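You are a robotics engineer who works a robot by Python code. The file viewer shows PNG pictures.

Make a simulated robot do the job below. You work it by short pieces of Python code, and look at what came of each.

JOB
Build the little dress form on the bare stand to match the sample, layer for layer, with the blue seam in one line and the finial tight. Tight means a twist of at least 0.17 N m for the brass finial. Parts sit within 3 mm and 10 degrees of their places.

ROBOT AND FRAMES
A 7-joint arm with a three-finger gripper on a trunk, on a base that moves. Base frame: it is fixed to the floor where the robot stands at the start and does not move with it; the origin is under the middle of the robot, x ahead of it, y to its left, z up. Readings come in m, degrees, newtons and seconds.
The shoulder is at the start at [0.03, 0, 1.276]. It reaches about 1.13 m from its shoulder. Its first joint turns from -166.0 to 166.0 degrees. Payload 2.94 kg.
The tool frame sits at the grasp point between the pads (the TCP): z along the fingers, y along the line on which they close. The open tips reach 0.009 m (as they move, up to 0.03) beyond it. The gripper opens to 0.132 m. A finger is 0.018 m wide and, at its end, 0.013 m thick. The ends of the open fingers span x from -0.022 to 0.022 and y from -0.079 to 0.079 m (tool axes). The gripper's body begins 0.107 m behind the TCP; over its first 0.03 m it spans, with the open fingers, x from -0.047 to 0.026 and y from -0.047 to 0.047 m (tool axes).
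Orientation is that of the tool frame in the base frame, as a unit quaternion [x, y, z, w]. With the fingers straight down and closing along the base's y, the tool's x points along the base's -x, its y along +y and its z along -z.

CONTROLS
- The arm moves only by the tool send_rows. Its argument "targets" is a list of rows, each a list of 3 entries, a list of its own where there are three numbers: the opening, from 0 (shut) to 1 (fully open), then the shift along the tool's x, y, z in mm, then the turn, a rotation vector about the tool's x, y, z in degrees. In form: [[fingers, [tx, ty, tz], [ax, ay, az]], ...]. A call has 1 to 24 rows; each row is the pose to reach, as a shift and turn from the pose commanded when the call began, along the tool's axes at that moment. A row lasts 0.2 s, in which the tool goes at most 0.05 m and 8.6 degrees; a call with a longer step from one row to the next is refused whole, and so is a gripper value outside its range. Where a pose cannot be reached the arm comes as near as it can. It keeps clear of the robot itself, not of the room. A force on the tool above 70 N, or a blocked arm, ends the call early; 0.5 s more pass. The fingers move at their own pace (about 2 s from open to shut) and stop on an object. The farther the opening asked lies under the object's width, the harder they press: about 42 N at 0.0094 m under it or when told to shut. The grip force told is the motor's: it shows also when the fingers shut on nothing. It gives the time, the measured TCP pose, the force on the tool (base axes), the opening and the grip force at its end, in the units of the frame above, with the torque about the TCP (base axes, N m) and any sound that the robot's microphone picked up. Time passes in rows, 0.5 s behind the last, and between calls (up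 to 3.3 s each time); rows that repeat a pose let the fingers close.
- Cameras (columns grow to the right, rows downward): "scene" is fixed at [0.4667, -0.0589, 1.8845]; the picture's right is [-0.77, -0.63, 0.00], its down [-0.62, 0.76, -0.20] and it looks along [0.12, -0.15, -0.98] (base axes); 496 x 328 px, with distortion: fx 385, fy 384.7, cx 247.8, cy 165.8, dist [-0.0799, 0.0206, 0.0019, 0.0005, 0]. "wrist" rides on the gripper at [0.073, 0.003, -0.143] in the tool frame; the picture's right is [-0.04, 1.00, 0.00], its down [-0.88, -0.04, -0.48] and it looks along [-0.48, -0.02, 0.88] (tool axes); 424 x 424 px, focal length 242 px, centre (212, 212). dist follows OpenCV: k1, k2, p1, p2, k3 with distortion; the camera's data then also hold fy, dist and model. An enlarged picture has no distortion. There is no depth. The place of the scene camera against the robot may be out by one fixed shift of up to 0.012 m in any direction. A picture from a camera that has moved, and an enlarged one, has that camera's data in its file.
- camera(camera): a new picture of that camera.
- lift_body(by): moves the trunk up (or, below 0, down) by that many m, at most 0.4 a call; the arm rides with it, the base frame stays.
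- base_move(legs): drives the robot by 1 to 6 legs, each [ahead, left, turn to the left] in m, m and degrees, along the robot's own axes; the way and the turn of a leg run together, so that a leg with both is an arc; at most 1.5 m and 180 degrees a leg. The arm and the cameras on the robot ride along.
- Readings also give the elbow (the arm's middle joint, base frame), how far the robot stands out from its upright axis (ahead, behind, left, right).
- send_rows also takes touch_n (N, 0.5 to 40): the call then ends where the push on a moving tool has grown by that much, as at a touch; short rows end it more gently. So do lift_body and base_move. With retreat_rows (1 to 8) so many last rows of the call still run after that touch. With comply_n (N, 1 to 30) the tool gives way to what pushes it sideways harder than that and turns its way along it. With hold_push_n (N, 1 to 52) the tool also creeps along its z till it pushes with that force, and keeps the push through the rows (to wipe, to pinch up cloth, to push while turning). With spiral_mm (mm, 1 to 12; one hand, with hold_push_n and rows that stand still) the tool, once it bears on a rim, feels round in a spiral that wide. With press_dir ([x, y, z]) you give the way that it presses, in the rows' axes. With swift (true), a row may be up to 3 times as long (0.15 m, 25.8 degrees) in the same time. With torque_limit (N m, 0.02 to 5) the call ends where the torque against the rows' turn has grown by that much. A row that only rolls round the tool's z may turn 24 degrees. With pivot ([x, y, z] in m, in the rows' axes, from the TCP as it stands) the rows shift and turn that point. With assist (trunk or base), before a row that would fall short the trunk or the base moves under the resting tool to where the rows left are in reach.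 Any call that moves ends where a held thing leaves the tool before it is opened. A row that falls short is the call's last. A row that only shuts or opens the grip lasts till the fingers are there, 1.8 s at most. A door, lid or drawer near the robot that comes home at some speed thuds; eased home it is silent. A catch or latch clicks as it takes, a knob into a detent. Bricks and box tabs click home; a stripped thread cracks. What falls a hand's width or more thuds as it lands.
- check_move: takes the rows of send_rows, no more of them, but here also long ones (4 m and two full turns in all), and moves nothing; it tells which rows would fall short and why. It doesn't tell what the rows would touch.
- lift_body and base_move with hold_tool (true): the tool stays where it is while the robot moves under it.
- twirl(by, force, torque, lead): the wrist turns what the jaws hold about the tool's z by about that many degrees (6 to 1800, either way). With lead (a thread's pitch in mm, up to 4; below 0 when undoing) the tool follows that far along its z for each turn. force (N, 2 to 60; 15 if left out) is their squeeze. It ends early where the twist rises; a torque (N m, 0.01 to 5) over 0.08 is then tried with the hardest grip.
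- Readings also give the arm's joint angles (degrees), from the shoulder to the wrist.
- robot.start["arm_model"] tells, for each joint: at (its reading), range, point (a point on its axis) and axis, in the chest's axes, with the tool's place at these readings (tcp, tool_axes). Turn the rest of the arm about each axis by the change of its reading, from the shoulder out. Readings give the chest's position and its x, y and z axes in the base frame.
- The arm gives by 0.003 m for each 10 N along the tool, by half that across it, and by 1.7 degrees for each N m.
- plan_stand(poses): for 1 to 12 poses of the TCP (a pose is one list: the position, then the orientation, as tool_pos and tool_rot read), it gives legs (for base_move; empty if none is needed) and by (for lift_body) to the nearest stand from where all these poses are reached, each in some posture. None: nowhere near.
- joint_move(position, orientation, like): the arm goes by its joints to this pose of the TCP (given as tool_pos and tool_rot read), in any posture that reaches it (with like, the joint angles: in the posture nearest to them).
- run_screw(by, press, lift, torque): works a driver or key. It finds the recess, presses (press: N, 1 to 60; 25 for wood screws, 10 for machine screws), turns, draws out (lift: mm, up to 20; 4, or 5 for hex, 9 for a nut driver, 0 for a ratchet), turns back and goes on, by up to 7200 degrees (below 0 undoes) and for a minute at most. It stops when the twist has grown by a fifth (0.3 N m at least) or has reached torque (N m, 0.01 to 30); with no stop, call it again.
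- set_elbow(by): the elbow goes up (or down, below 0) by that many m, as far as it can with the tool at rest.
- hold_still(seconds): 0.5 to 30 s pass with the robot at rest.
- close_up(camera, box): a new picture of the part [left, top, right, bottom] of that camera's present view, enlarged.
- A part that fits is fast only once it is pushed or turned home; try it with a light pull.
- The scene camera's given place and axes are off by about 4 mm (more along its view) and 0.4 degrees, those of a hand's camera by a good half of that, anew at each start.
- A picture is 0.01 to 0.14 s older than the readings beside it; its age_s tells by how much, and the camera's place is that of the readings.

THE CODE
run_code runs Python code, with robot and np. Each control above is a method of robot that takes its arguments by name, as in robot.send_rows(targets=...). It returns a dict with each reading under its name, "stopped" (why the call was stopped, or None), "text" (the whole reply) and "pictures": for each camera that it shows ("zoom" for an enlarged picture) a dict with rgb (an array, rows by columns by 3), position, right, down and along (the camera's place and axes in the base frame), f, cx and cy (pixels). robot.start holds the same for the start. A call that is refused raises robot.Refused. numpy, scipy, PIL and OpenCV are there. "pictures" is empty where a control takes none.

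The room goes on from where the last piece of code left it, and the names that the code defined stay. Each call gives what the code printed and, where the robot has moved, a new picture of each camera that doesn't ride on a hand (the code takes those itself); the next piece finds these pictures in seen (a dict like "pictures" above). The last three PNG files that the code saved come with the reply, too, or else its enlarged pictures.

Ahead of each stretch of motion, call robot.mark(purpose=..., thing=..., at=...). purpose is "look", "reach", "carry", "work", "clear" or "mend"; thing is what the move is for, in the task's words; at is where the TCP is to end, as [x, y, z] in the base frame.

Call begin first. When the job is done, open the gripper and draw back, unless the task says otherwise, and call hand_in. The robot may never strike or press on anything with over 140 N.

Request:
begin()

```text
The code runs in /workdir/runs/start0.
t: 0.0
tool_pos: [0.2642, -0.4535, 1.0436]
tool_rot: [0.0, 1.0, 0.001, -0.001]
force: [-0.6, -0.7, 0.4]
torque: [-0.01, 0.0, 0.02]
opening: 0.1319
grip_force: 0.0
joint angles: [62.8, 13.9, 28.6, 102.5, 0.0, 34.8, -62.8]
elbow: [0.1387, -0.2101, 1.6282]
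trunk travel left (down, up): [-0.339, 0.201]
robot x, y, heading: [0.0004, 0.0013, -0.1]
stands out: [0.325, 0.27, 0.27, 0.541]
chest position: [0.0032, -0.0032, 1.2738]
chest axes: [[1.0, 0.0, -0.0023], [0.0, 1.0, 0.0025], [0.0023, -0.0025, 1.0]]
at 0 s; pictures: scene
```

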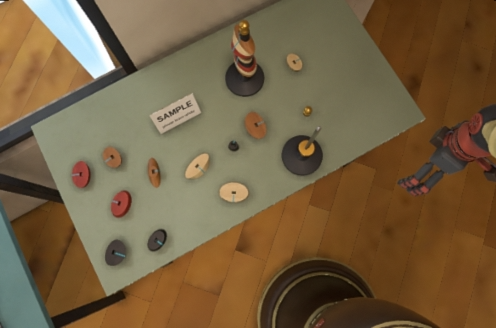

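```python
from PIL import Image
import cv2, json
print(robot.start.keys())
print({k:v for k,v in robot.start.items() if k not in ('pictures','text')})
p=robot.start['pictures']['scene']
print({k:v for k,v in p.items() if k!='rgb'})
def save(p,name,s=1):
    im=Image.fromarray(np.asarray(p['rgb']).astype(np.uint8))
    if s!=1: im=im.resize((int(im.width*s),int(im.height*s)),Image.LANCZOS)
    im.save(name)
save(p,'s0.png',3)
z1=robot.close_up(camera='scene',box=[205,10,295,100]); 
z2=robot.close_up(camera='scene',box=[260,95,350,185])
print(z1['text']);print({k:v for k,v in z1['pictures']['zoom'].items() if k!='rgb'}, z1['pictures']['zoom']['rgb'].shape)
save(z1['pictures']['zoom'],'z1.png',2);save(z2['pictures']['zoom'],'z2.png',2)
```

```text
dict_keys(['stopped', 'text', 't', 'tool_pos', 'tool_rot', 'force', 'torque', 'opening', 'grip_force', 'joint angles', 'elbow', 'trunk travel left (down, up)', 'robot x, y, heading', 'stands out', 'chest position', 'chest axes', 'pictures', 'arm_model'])
{'stopped': None, 't': 0.0, 'tool_pos': [0.2642, -0.4535, 1.0436], 'tool_rot': [0.0, 1.0, 0.001, -0.001], 'force': [-0.6, -0.7, 0.4], 'torque': [-0.01, 0.0, 0.02], 'opening': 0.1319, 'grip_force': 0.0, 'joint angles': [62.8, 13.9, 28.6, 102.5, 0.0, 34.8, -62.8], 'elbow': [0.1387, -0.2101, 1.6282], 'trunk travel left (down, up)': [-0.339, 0.201], 'robot x, y, heading': [0.0004, 0.0013, -0.1], 'stands out': [0.325, 0.27, 0.27, 0.541], 'chest position': [0.0032, -0.0032, 1.2738], 'chest axes': [[1.0, 0.0, -0.0023], [0.0, 1.0, 0.0025], [0.0023, -0.0025, 1.0]], 'arm_model': {'at': [62.76, 13.92, 28.64, 102.54, 0.03, 34.79, -62.79], 'range': [[-164.0, 164.0], [-84.0, 118.0], [-26.0, 95.0], [2.0, 147.0], [-164.0, 164.0], [-115.0, 115.0], [-172.0, 172.0]], 'point': [[0.0275, 0.0028, -0.1769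], [0.0271, 0.0033, 0.0011], [0.0512, -0.044, 0.2183], [0.1341, -0.2054, 0.3555], [0.1845, -0.3031, 0.2713], [0.2586, -0.4465, 0.0416], [0.2588, -0.4468, -0.0284]], 'axis': [[0.0023, -0.0025, -1.0], [0.8891, 0.4577, 0.0009], [0.8891, 0.4577, 0.0009], [0.8891, 0.4577, 0.0009], [0.2638, -0.5108, -0.8182], [0.8893, 0.4573, 0.0012], [0.0035, -0.0041, -1.0]], 'slides': [False, False, False, False, False, False, False], 'tcp': [0.2595, -0.4476, -0.2263], 'tool_axes': [[-1.0, 0.0, -0.0035], [0.0, 1.0, -0.0041], [0.0035, -0.0041, -1.0]]}}
{'position': array([ 0.4667, -0.0589,  1.8845]), 'right': array([-0.7728, -0.6346,  0.    ]), 'down': array([-0.6223,  0.7578, -0.1962]), 'along': array([ 0.1245, -0.1516, -0.9806]), 'f': 385.0, 'cx': 247.8, 'cy': 165.8, 'fy': 384.7, 'dist': array([-0.0799,  0.0206,  0.0019,  0.0005,  0.    ]), 'model': 'radial', 'age_s': 0.041}
3.51 times; it has an f, cx and cy of its own
{'position': array([ 0.4667, -0.0589,  1.8845]), 'right': array([-0.7728, -0.6346,  0.    ]), 'down': array([-0.6223,  0.7578, -0.1962]), 'along': array([ 0.1245, -0.1516, -0.9806]), 'f': 1350.8, 'cx': 240.3, 'cy': 556.0, 'age_s': 0.041} (324, 496, 3)
at 0 s; pictures: s0.png, z1.png, z2.png
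```

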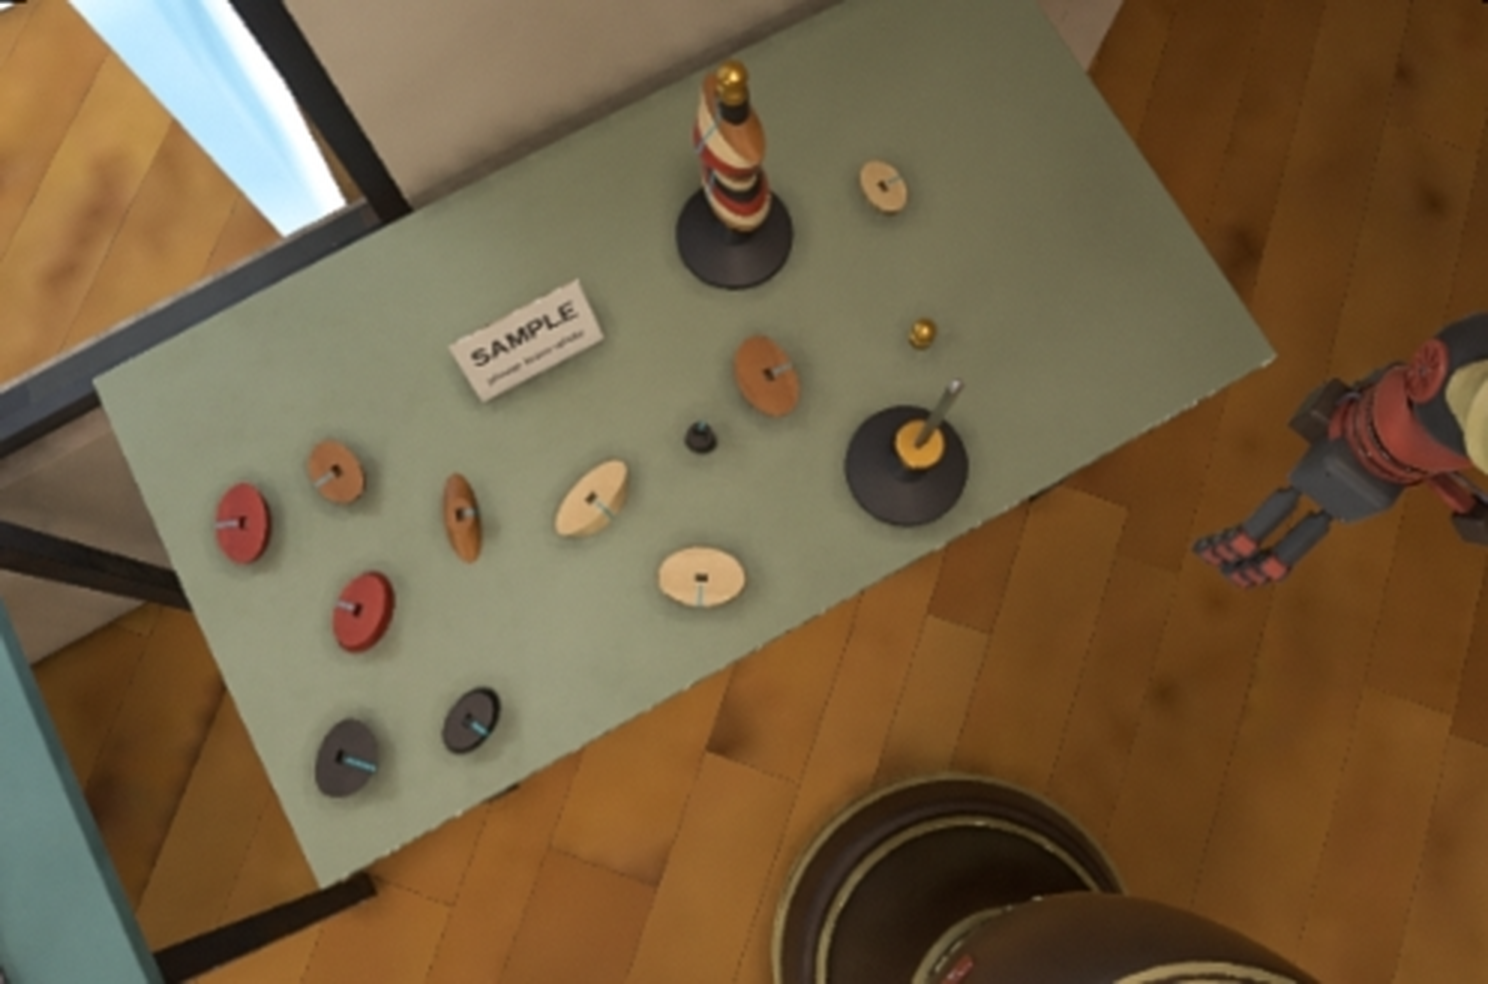

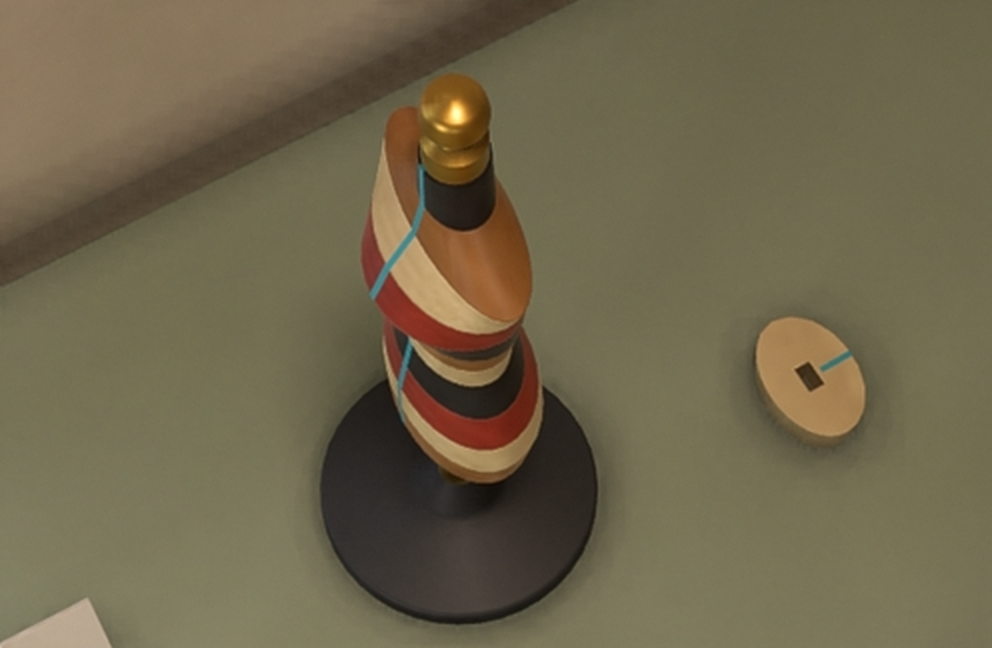

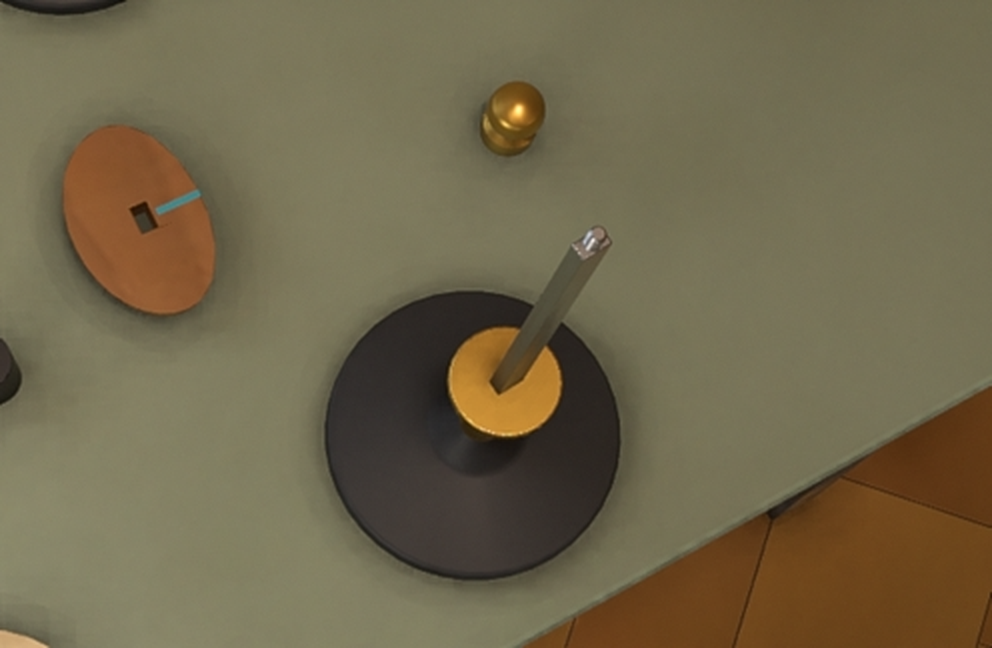

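```python
Z={}
def zoom(name,box,cam='scene',s=2,sv=True):
    z=robot.close_up(camera=cam,box=box)['pictures']['zoom']; Z[name]=z
    if sv: save(z,name+'.png',s)
    return z
zoom('sa',[205,16,287,70],s=3)
zoom('sb',[205,45,287,99],s=3)
zoom('st',[262,120,344,178],s=3)
```

```text
at 0 s; pictures: sa.png, sb.png, st.png
```

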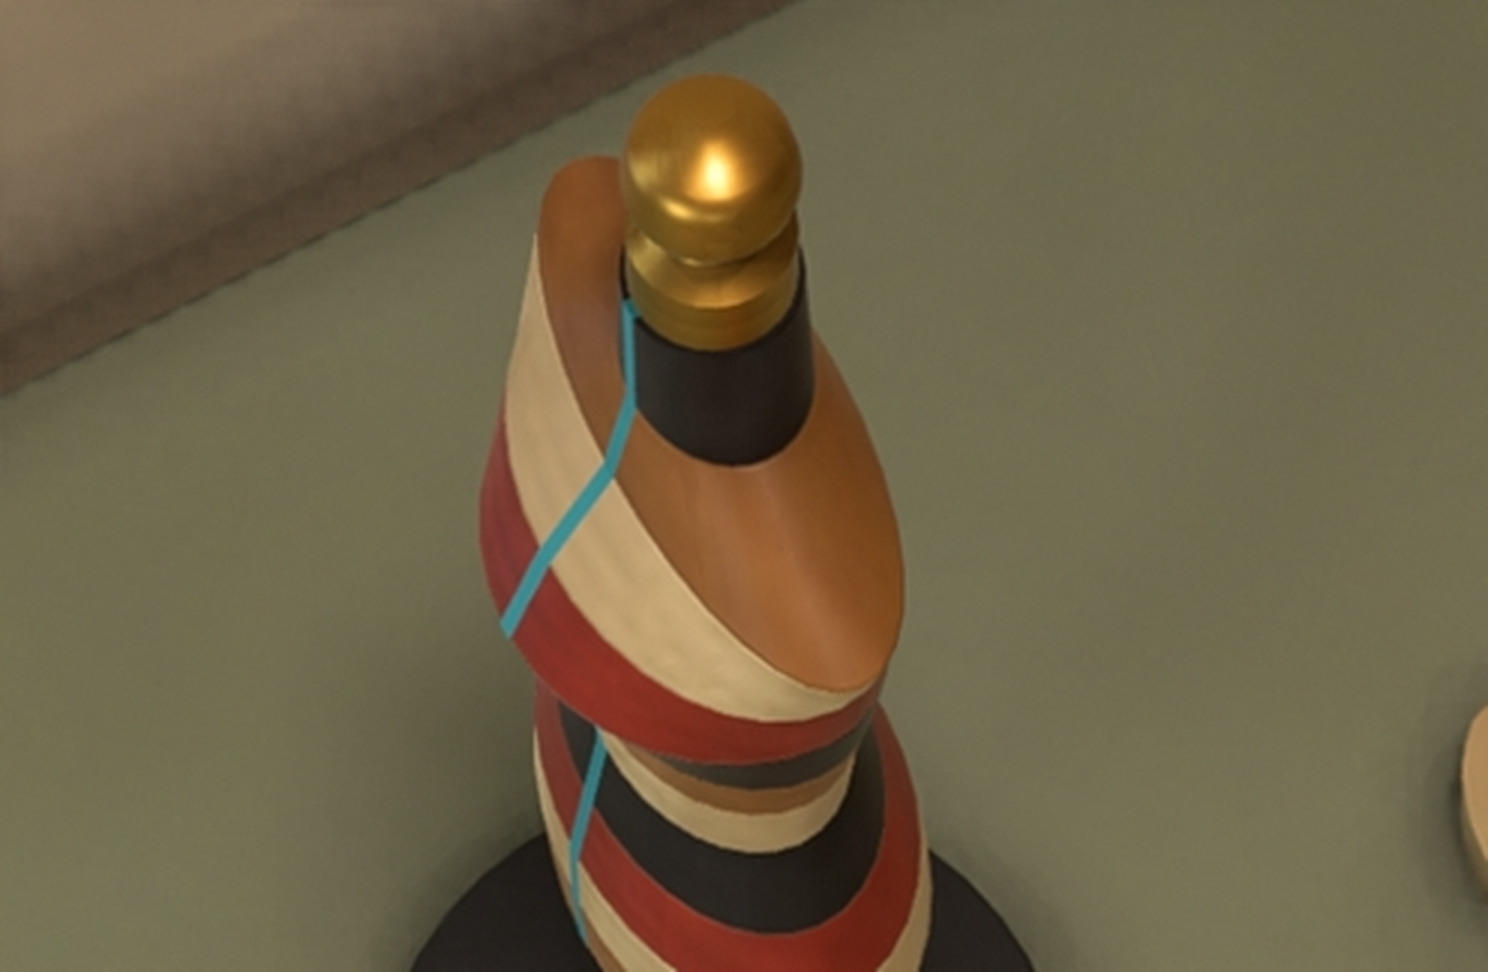

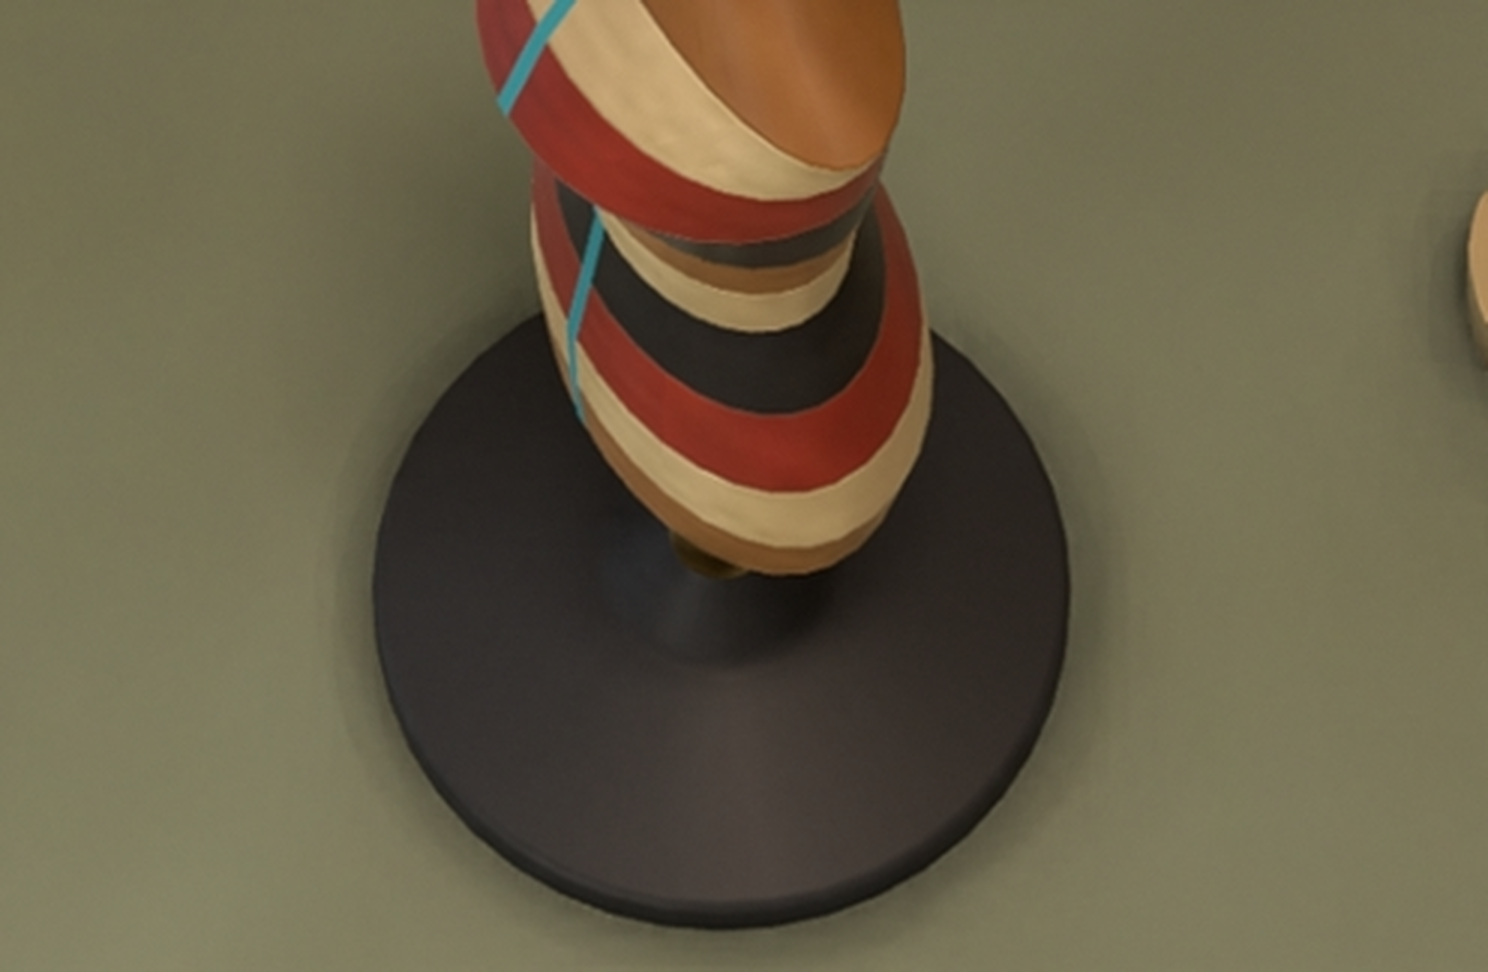

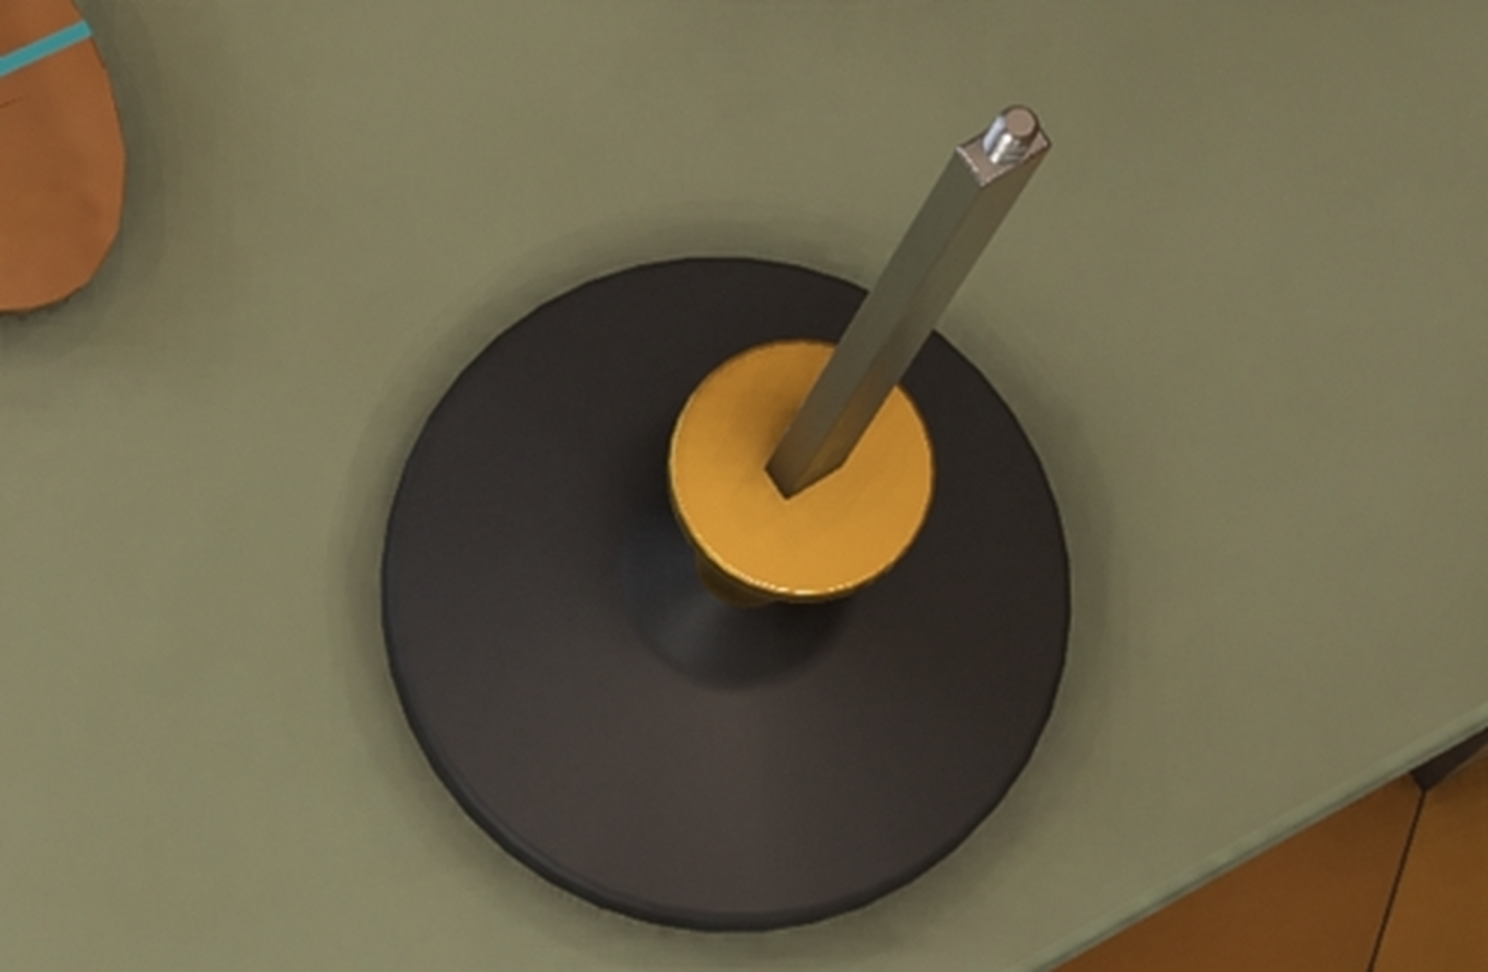

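```python
zoom('d1',[60,138,150,222],s=3)
zoom('d2',[95,215,180,272],s=3)
zoom('d3',[140,130,260,210],s=3)
```

```text
at 0 s; pictures: d1.png, d2.png, d3.png
```

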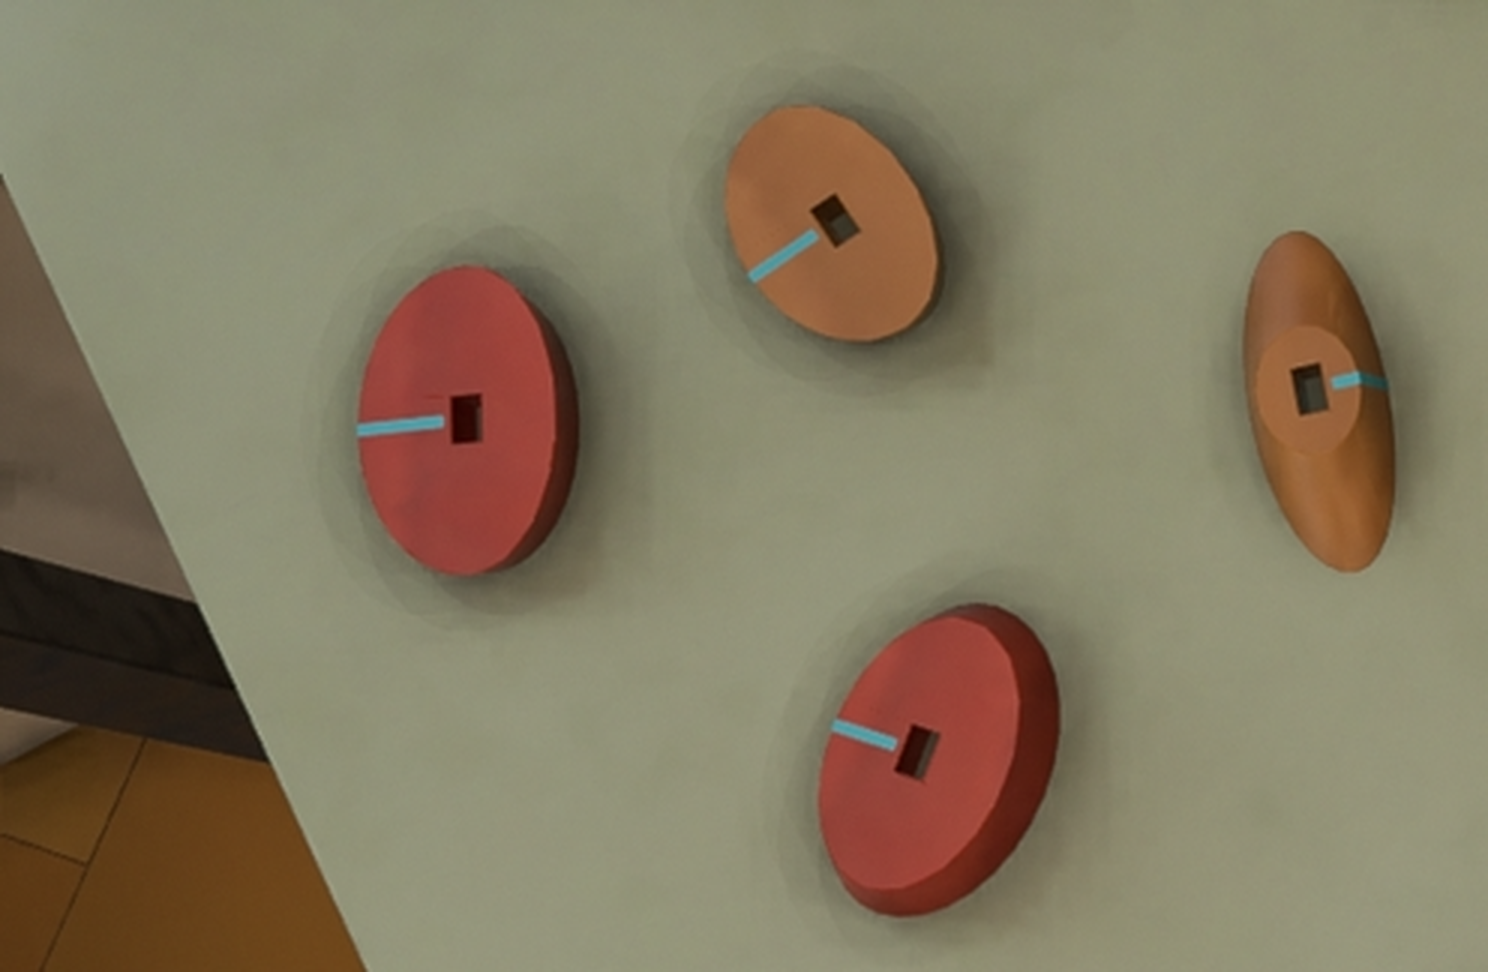

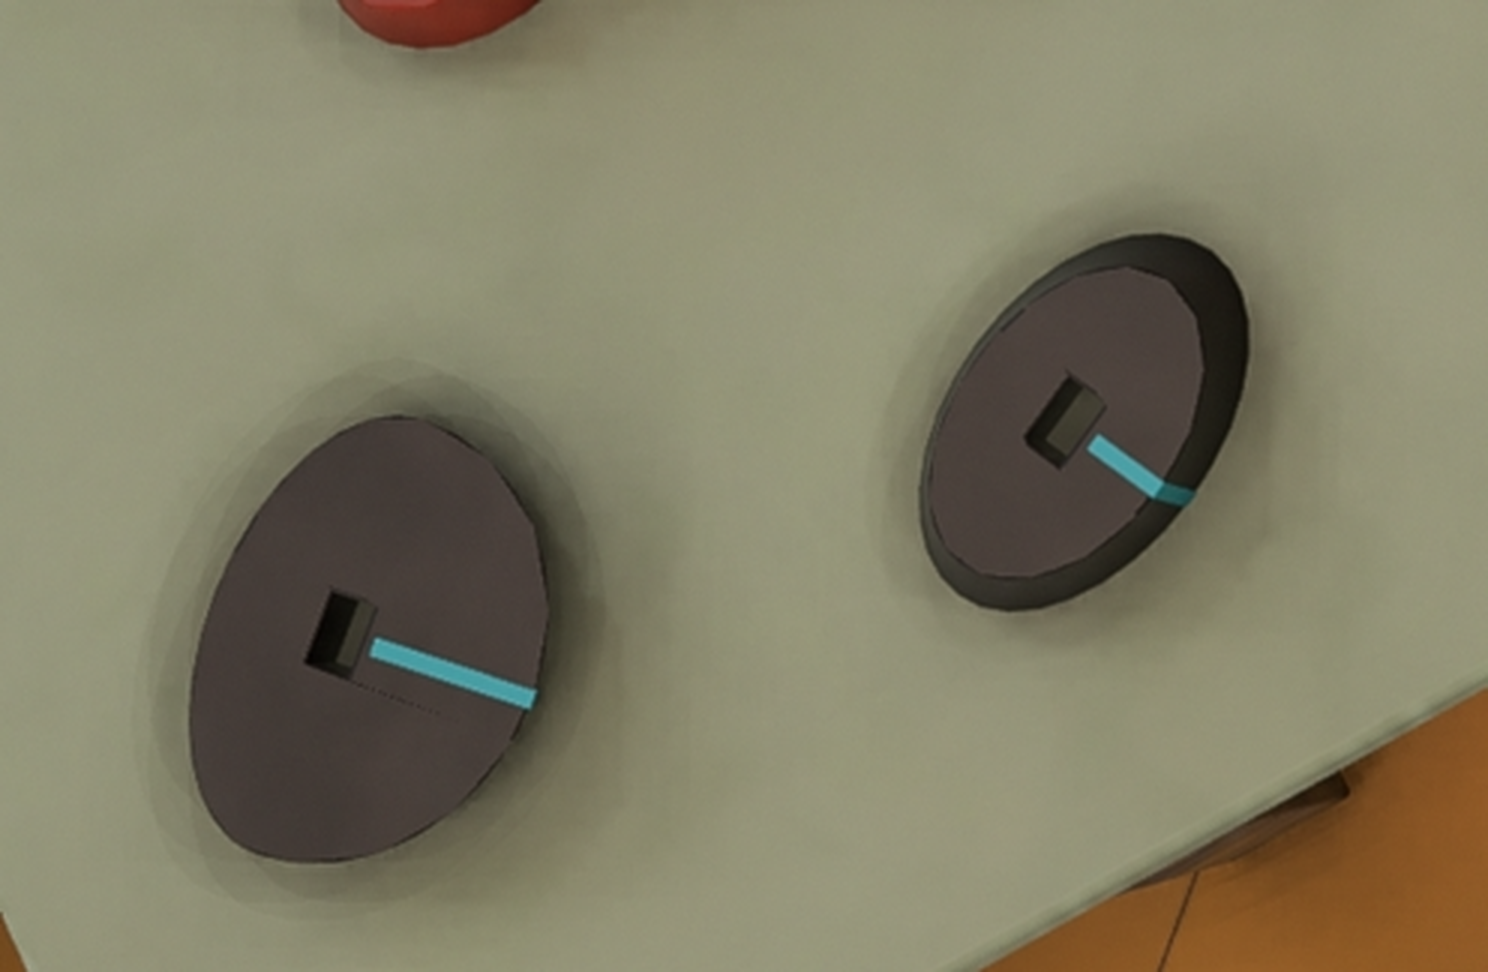

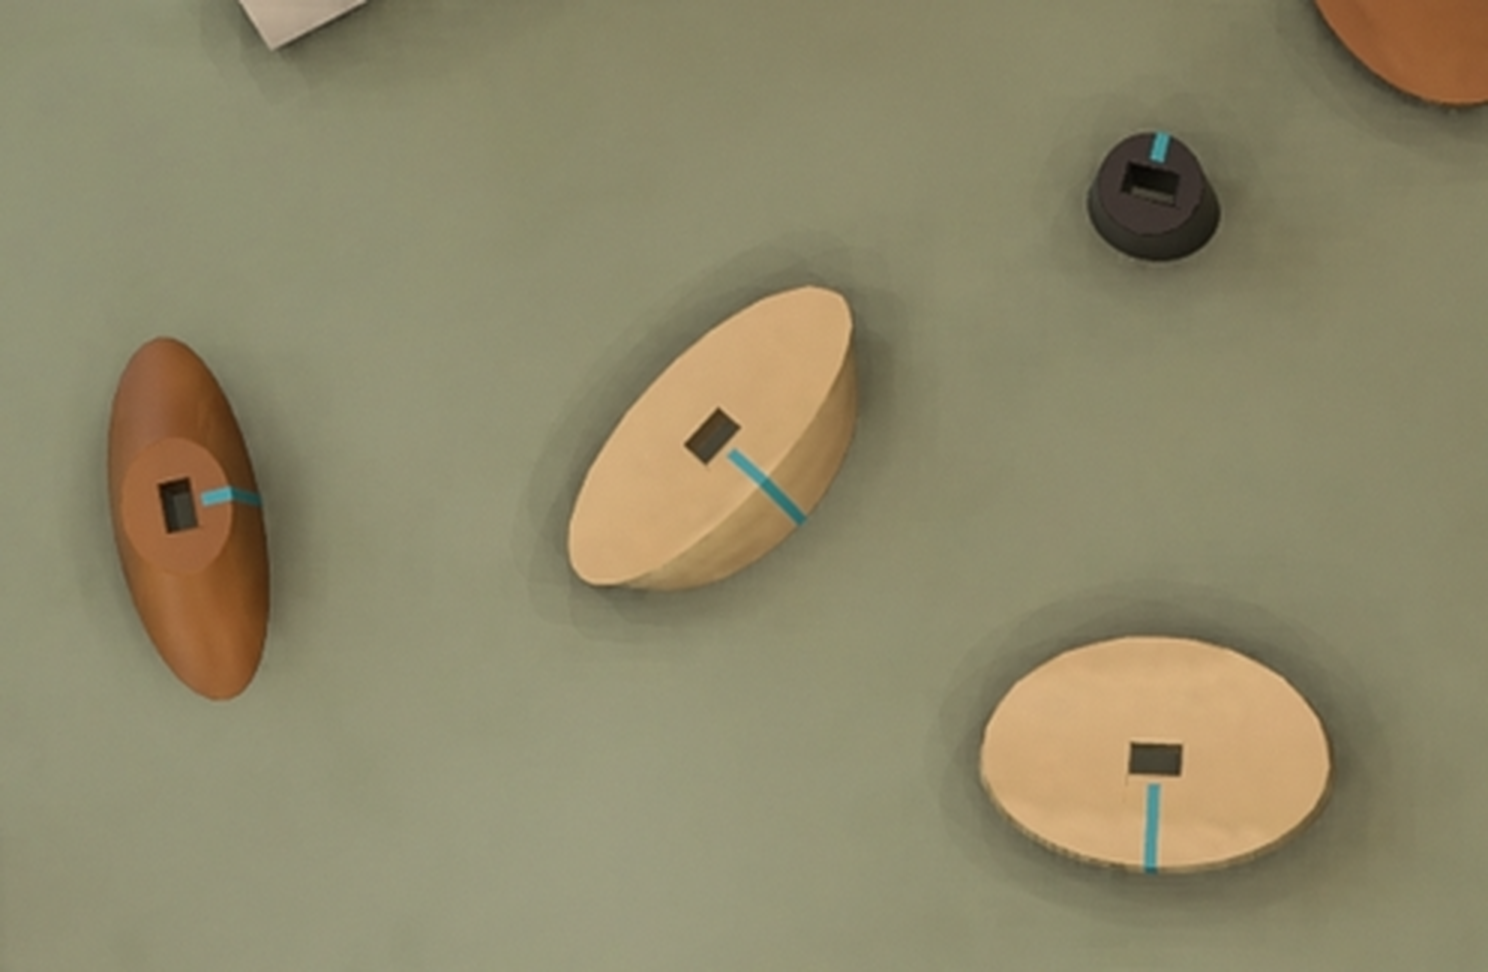

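```python
zoom('card',[140,85,212,140],s=2)
w=robot.camera(camera='wrist')['pictures']['wrist']; save(w,'w0.png',2); print({k:v for k,v in w.items() if k!='rgb'})
zoom('hand',[380,90,496,210],s=2)
```

```text
{'position': array([ 0.1903, -0.4486,  1.188 ]), 'right': array([0.0432, 0.9991, 0.0014]), 'down': array([ 0.8791, -0.0387,  0.475 ]), 'along': array([ 0.4746, -0.0194, -0.88  ]), 'f': 242.1, 'cx': 212.0, 'cy': 212.0, 'age_s': 0.038}
at 0 s; pictures: card.png, w0.png, hand.png
```

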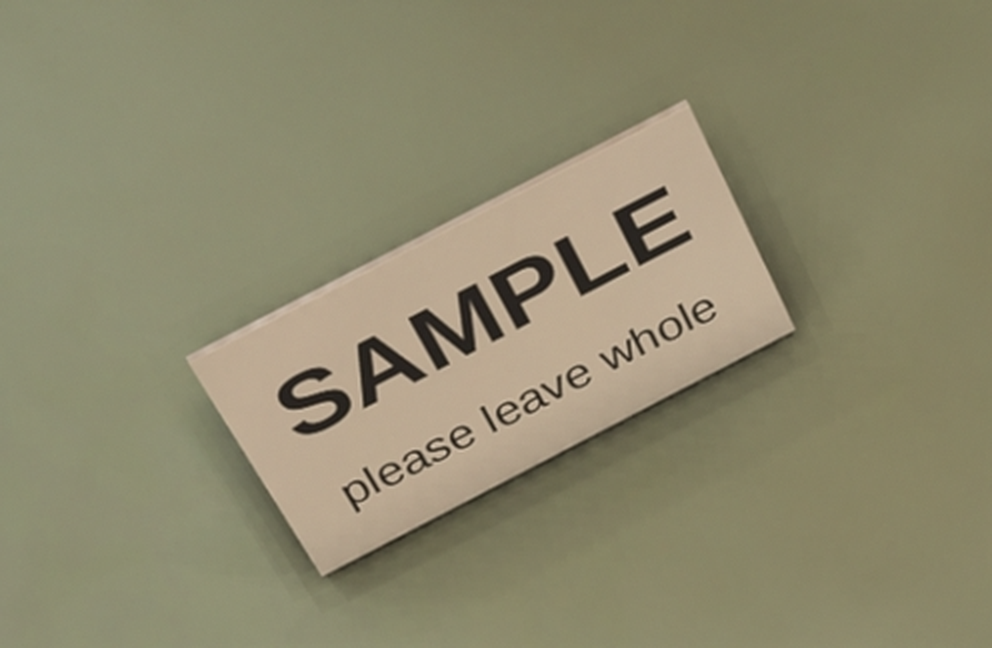

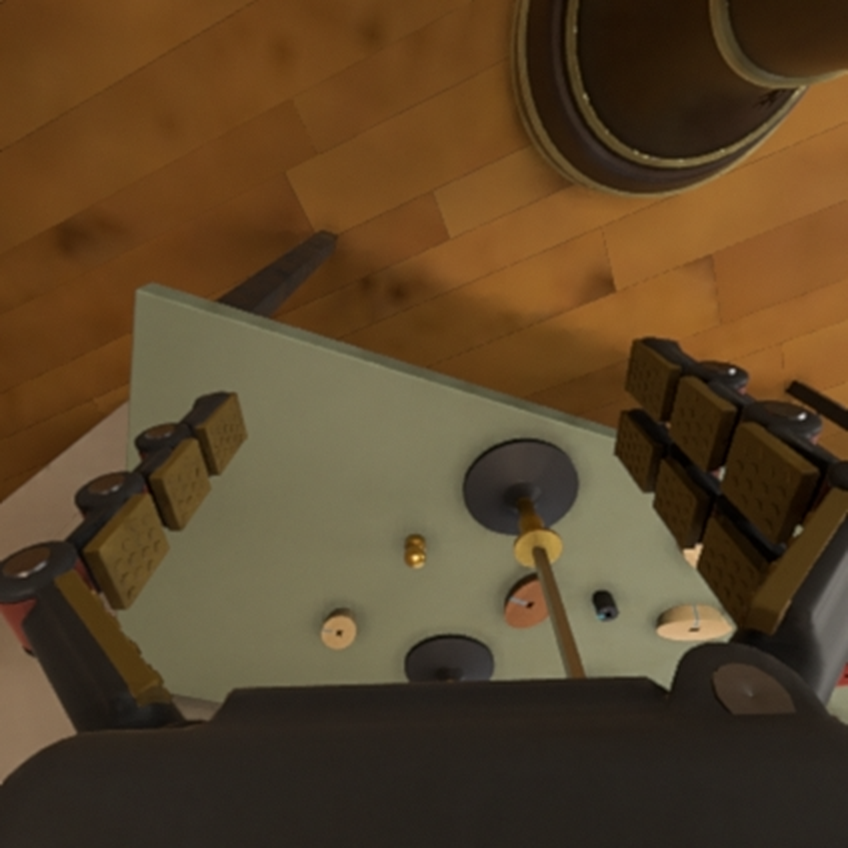

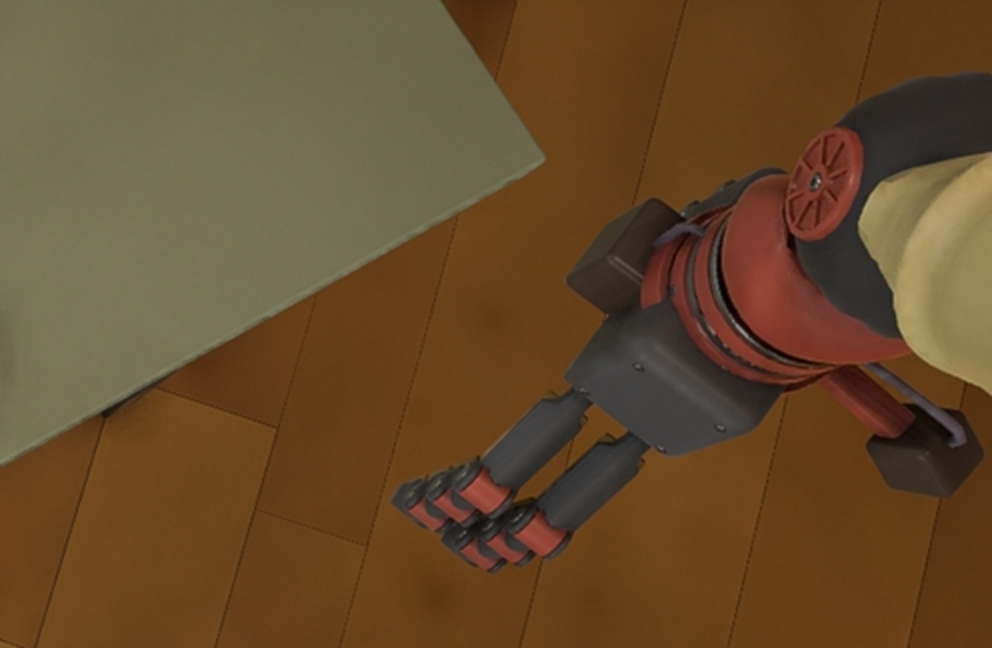

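```python
zoom('w0a',[225,210,335,345],cam='wrist',s=2.5)
zoom('w0b',[150,255,260,345],cam='wrist',s=2.5)
zoom('w0c',[50,125,130,205],cam='wrist',s=2.5)
for k in ['w0a','w0b','w0c']: print({a:b for a,b in Z[k].items() if a!='rgb'},Z[k]['rgb'].shape)
```

```text
{'position': array([ 0.1903, -0.4486,  1.188 ]), 'right': array([0.0432, 0.9991, 0.0014]), 'down': array([ 0.8791, -0.0387,  0.475 ]), 'along': array([ 0.4746, -0.0194, -0.88  ]), 'f': 760.4, 'cx': -1.6, 'cy': 6.3, 'age_s': 0.038} (424, 424, 3)
{'position': array([ 0.1903, -0.4486,  1.188 ]), 'right': array([0.0432, 0.9991, 0.0014]), 'down': array([ 0.8791, -0.0387,  0.475 ]), 'along': array([ 0.4746, -0.0194, -0.88  ]), 'f': 933.2, 'cx': 239.0, 'cy': -127.2, 'age_s': 0.038} (424, 424, 3)
{'position': array([ 0.1903, -0.4486,  1.188 ]), 'right': array([0.0432, 0.9991, 0.0014]), 'down': array([ 0.8791, -0.0387,  0.475 ]), 'along': array([ 0.4746, -0.0194, -0.88  ]), 'f': 1283.2, 'cx': 858.6, 'cy': 461.1, 'age_s': 0.038} (424, 424, 3)
at 0 s; pictures: w0a.png, w0b.png, w0c.png
```

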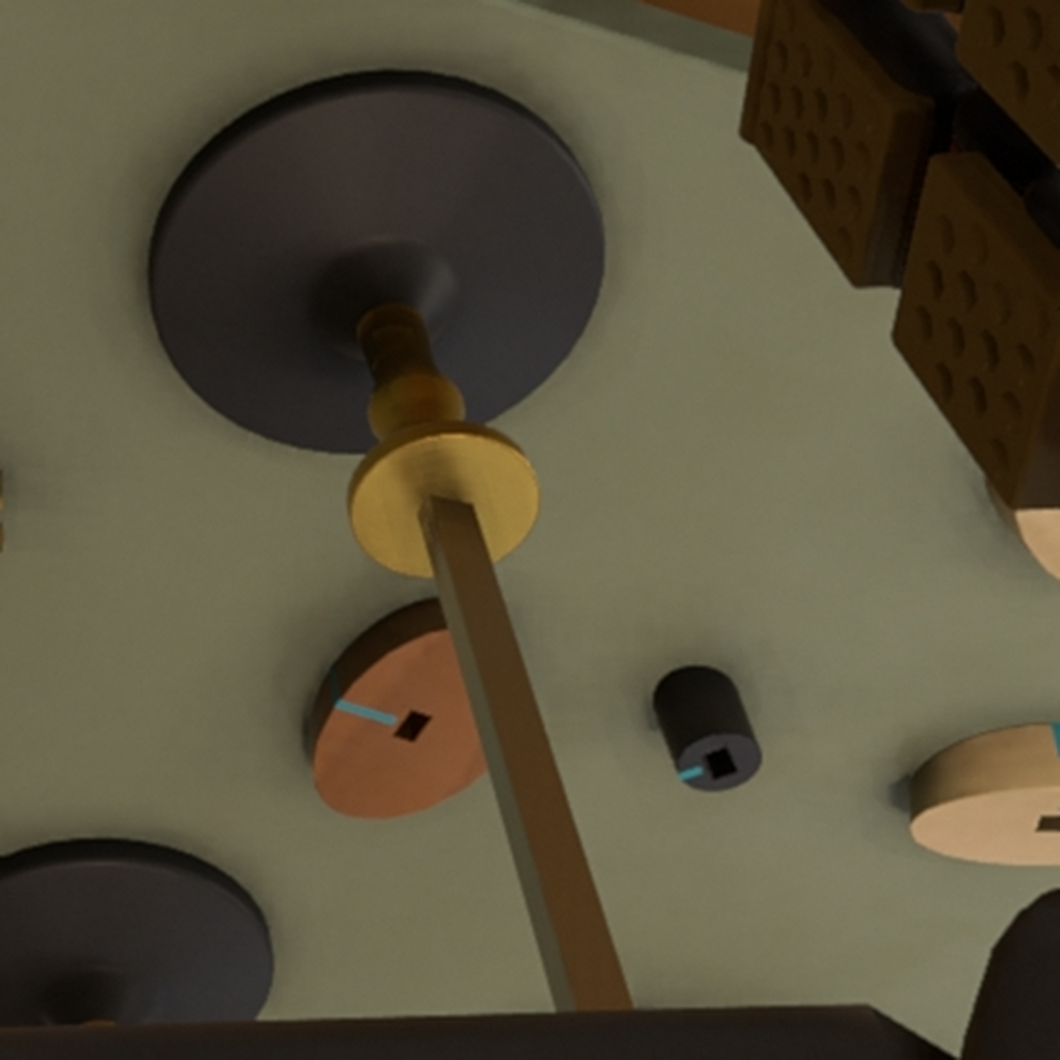

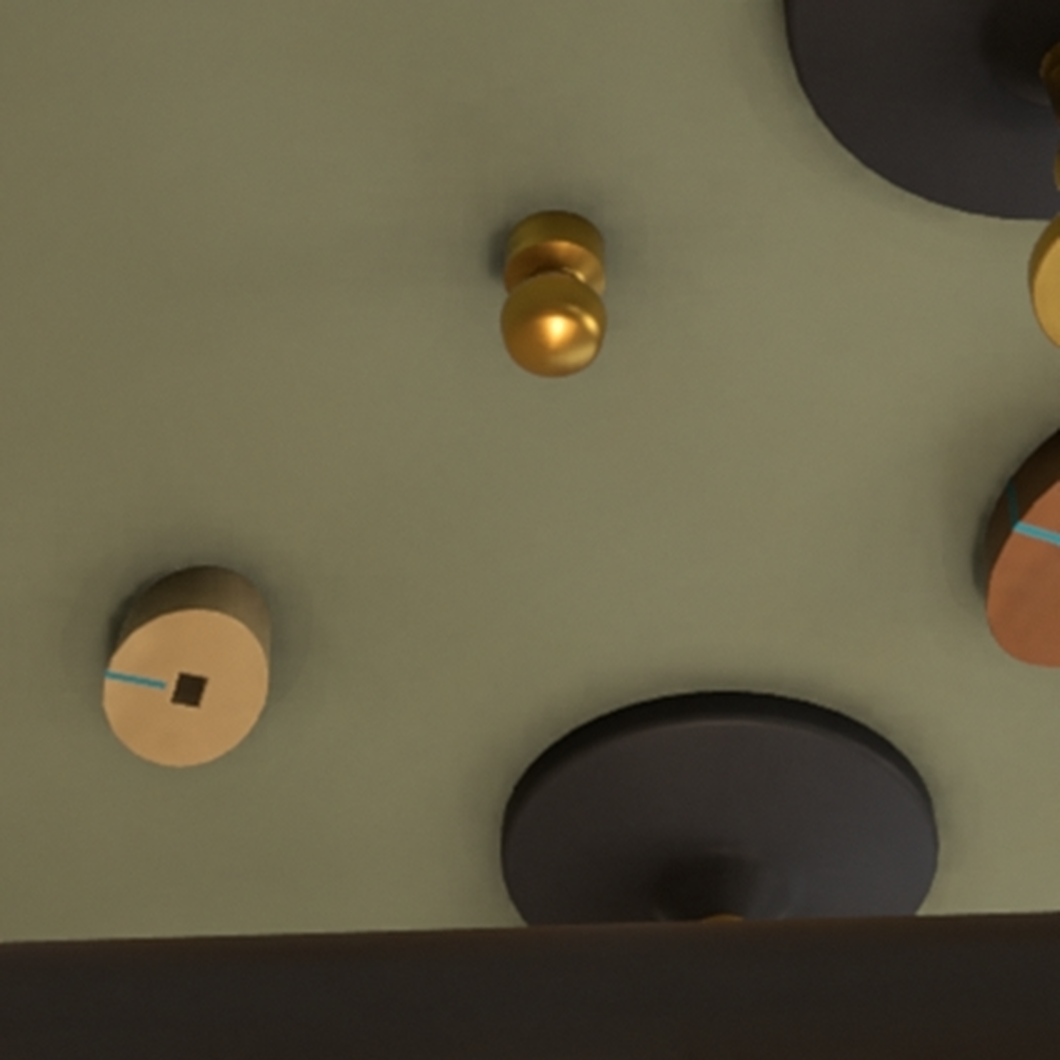

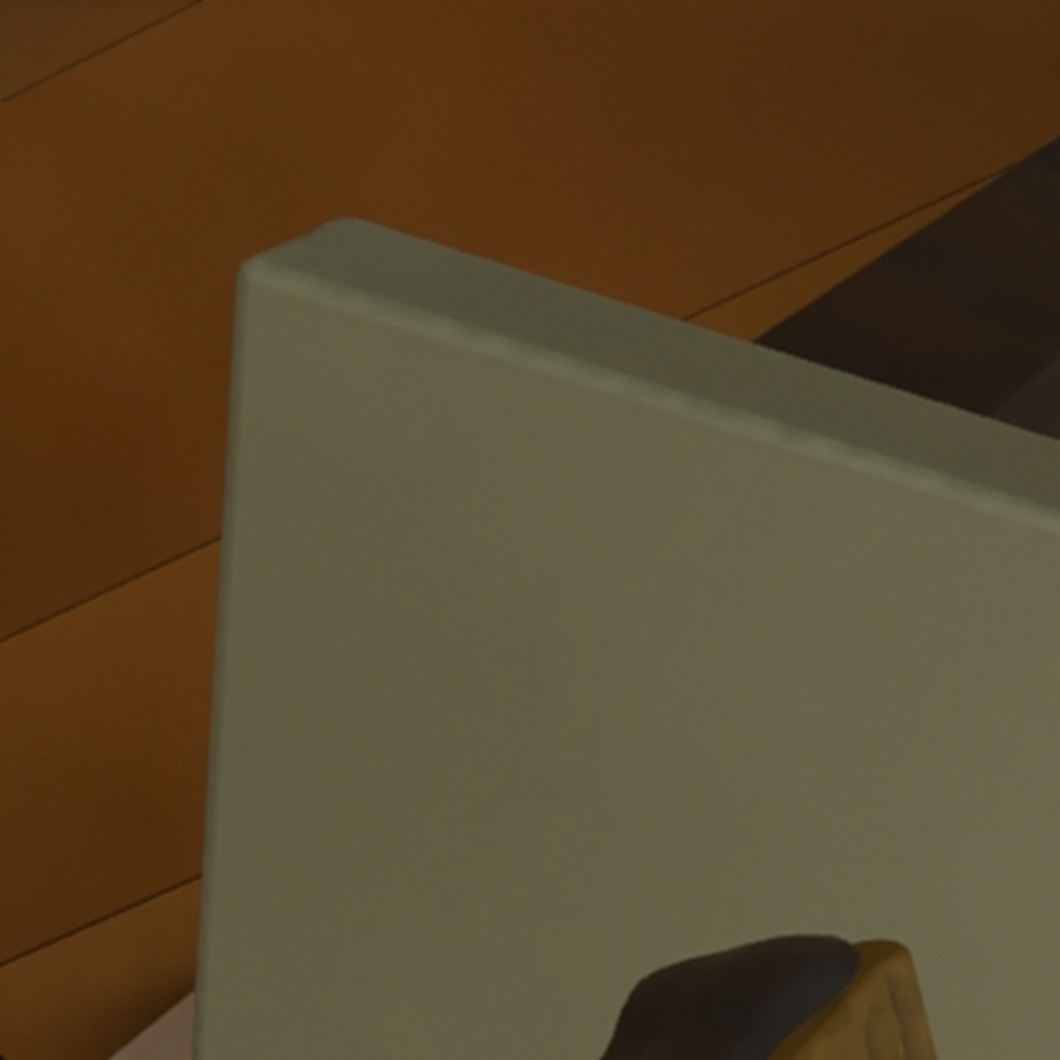

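```python
from scipy.spatial.transform import Rotation as Rot
from scipy.optimize import least_squares
np.set_printoptions(precision=4,suppress=True,linewidth=150)
def ray(p,u,v,s=1):
    u/=s; v/=s
    x=(u-p['cx'])/p['f']; y=(v-p['cy'])/p.get('fy',p['f'])
    if 'dist' in p:
        x,y=cv2.undistortPoints(np.array([[[x,y]]],float),np.eye(3),np.array(p['dist']))[0,0]
    d=np.array(p['right'])*x+np.array(p['down'])*y+np.array(p['along'])
    return np.array(p['position'],float),d/np.linalg.norm(d)
def onz(r,z): return r[0]+r[1]*(z-r[0][2])/r[1][2]
def tri(*rs):
    A=sum(np.eye(3)-np.outer(d,d) for o,d in rs); b=sum((np.eye(3)-np.outer(d,d))@o for o,d in rs)
    X=np.linalg.solve(A,b); return X,[round(1000*np.linalg.norm(np.cross(X-o,d)),1) for o,d in rs]
def proj(p,X):
    X=np.atleast_2d(X)-np.array(p['position'])
    x=X@np.array(p['right']);y=X@np.array(p['down']);z=X@np.array(p['along'])
    return np.stack([p['cx']+p['f']*x/z,p['cy']+p.get('fy',p['f'])*y/z],-1)
Z['z1']=z1['pictures']['zoom'];Z['z2']=z2['pictures']['zoom']
print('corner',tri(ray(Z['hand'],545,158,2),ray(Z['w0c'],243,268,2.5)))
print('small cream',tri(ray(Z['z1'],808.5,376.5,2),ray(Z['w0b'],189,690,2.5)))
print('big brown',tri(ray(Z['z2'],144,217,2),ray(Z['w0a'],413,725,2.5)))
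print('neck',tri(ray(Z['d3'],1151,184,3),ray(Z['w0a'],720,763,2.5)))
print('finial ball',tri(ray(Z['z2'],517,110,2),ray(Z['w0b'],554,324,2.5)))
print('plate',tri(ray(Z['st'],802,466,3),ray(Z['w0a'],444,505,2.5)))
print('base',tri(ray(Z['st'],726,590,3),ray(Z['w0a'],377,265,2.5)))
```

```text
corner (array([ 0.2782, -0.7034,  0.7569]), [np.float64(1.2), np.float64(1.2)])
small cream (array([ 0.7055, -0.5775,  0.7777]), [np.float64(0.6), np.float64(0.6)])
big brown (array([ 0.6667, -0.3416,  0.7771]), [np.float64(1.8), np.float64(1.8)])
neck (array([ 0.6779, -0.2488,  0.7854]), [np.float64(1.8), np.float64(1.8)])
finial ball (array([ 0.5742, -0.4754,  0.7867]), [np.float64(0.8), np.float64(0.8)])
plate (array([ 0.5036, -0.3592,  0.8554]), [np.float64(1.4), np.float64(1.4)])
base (array([ 0.503 , -0.3589,  0.7631]), [np.float64(2.2), np.float64(2.2)])
at 0 s; pictures: none, as the robot has not moved
```

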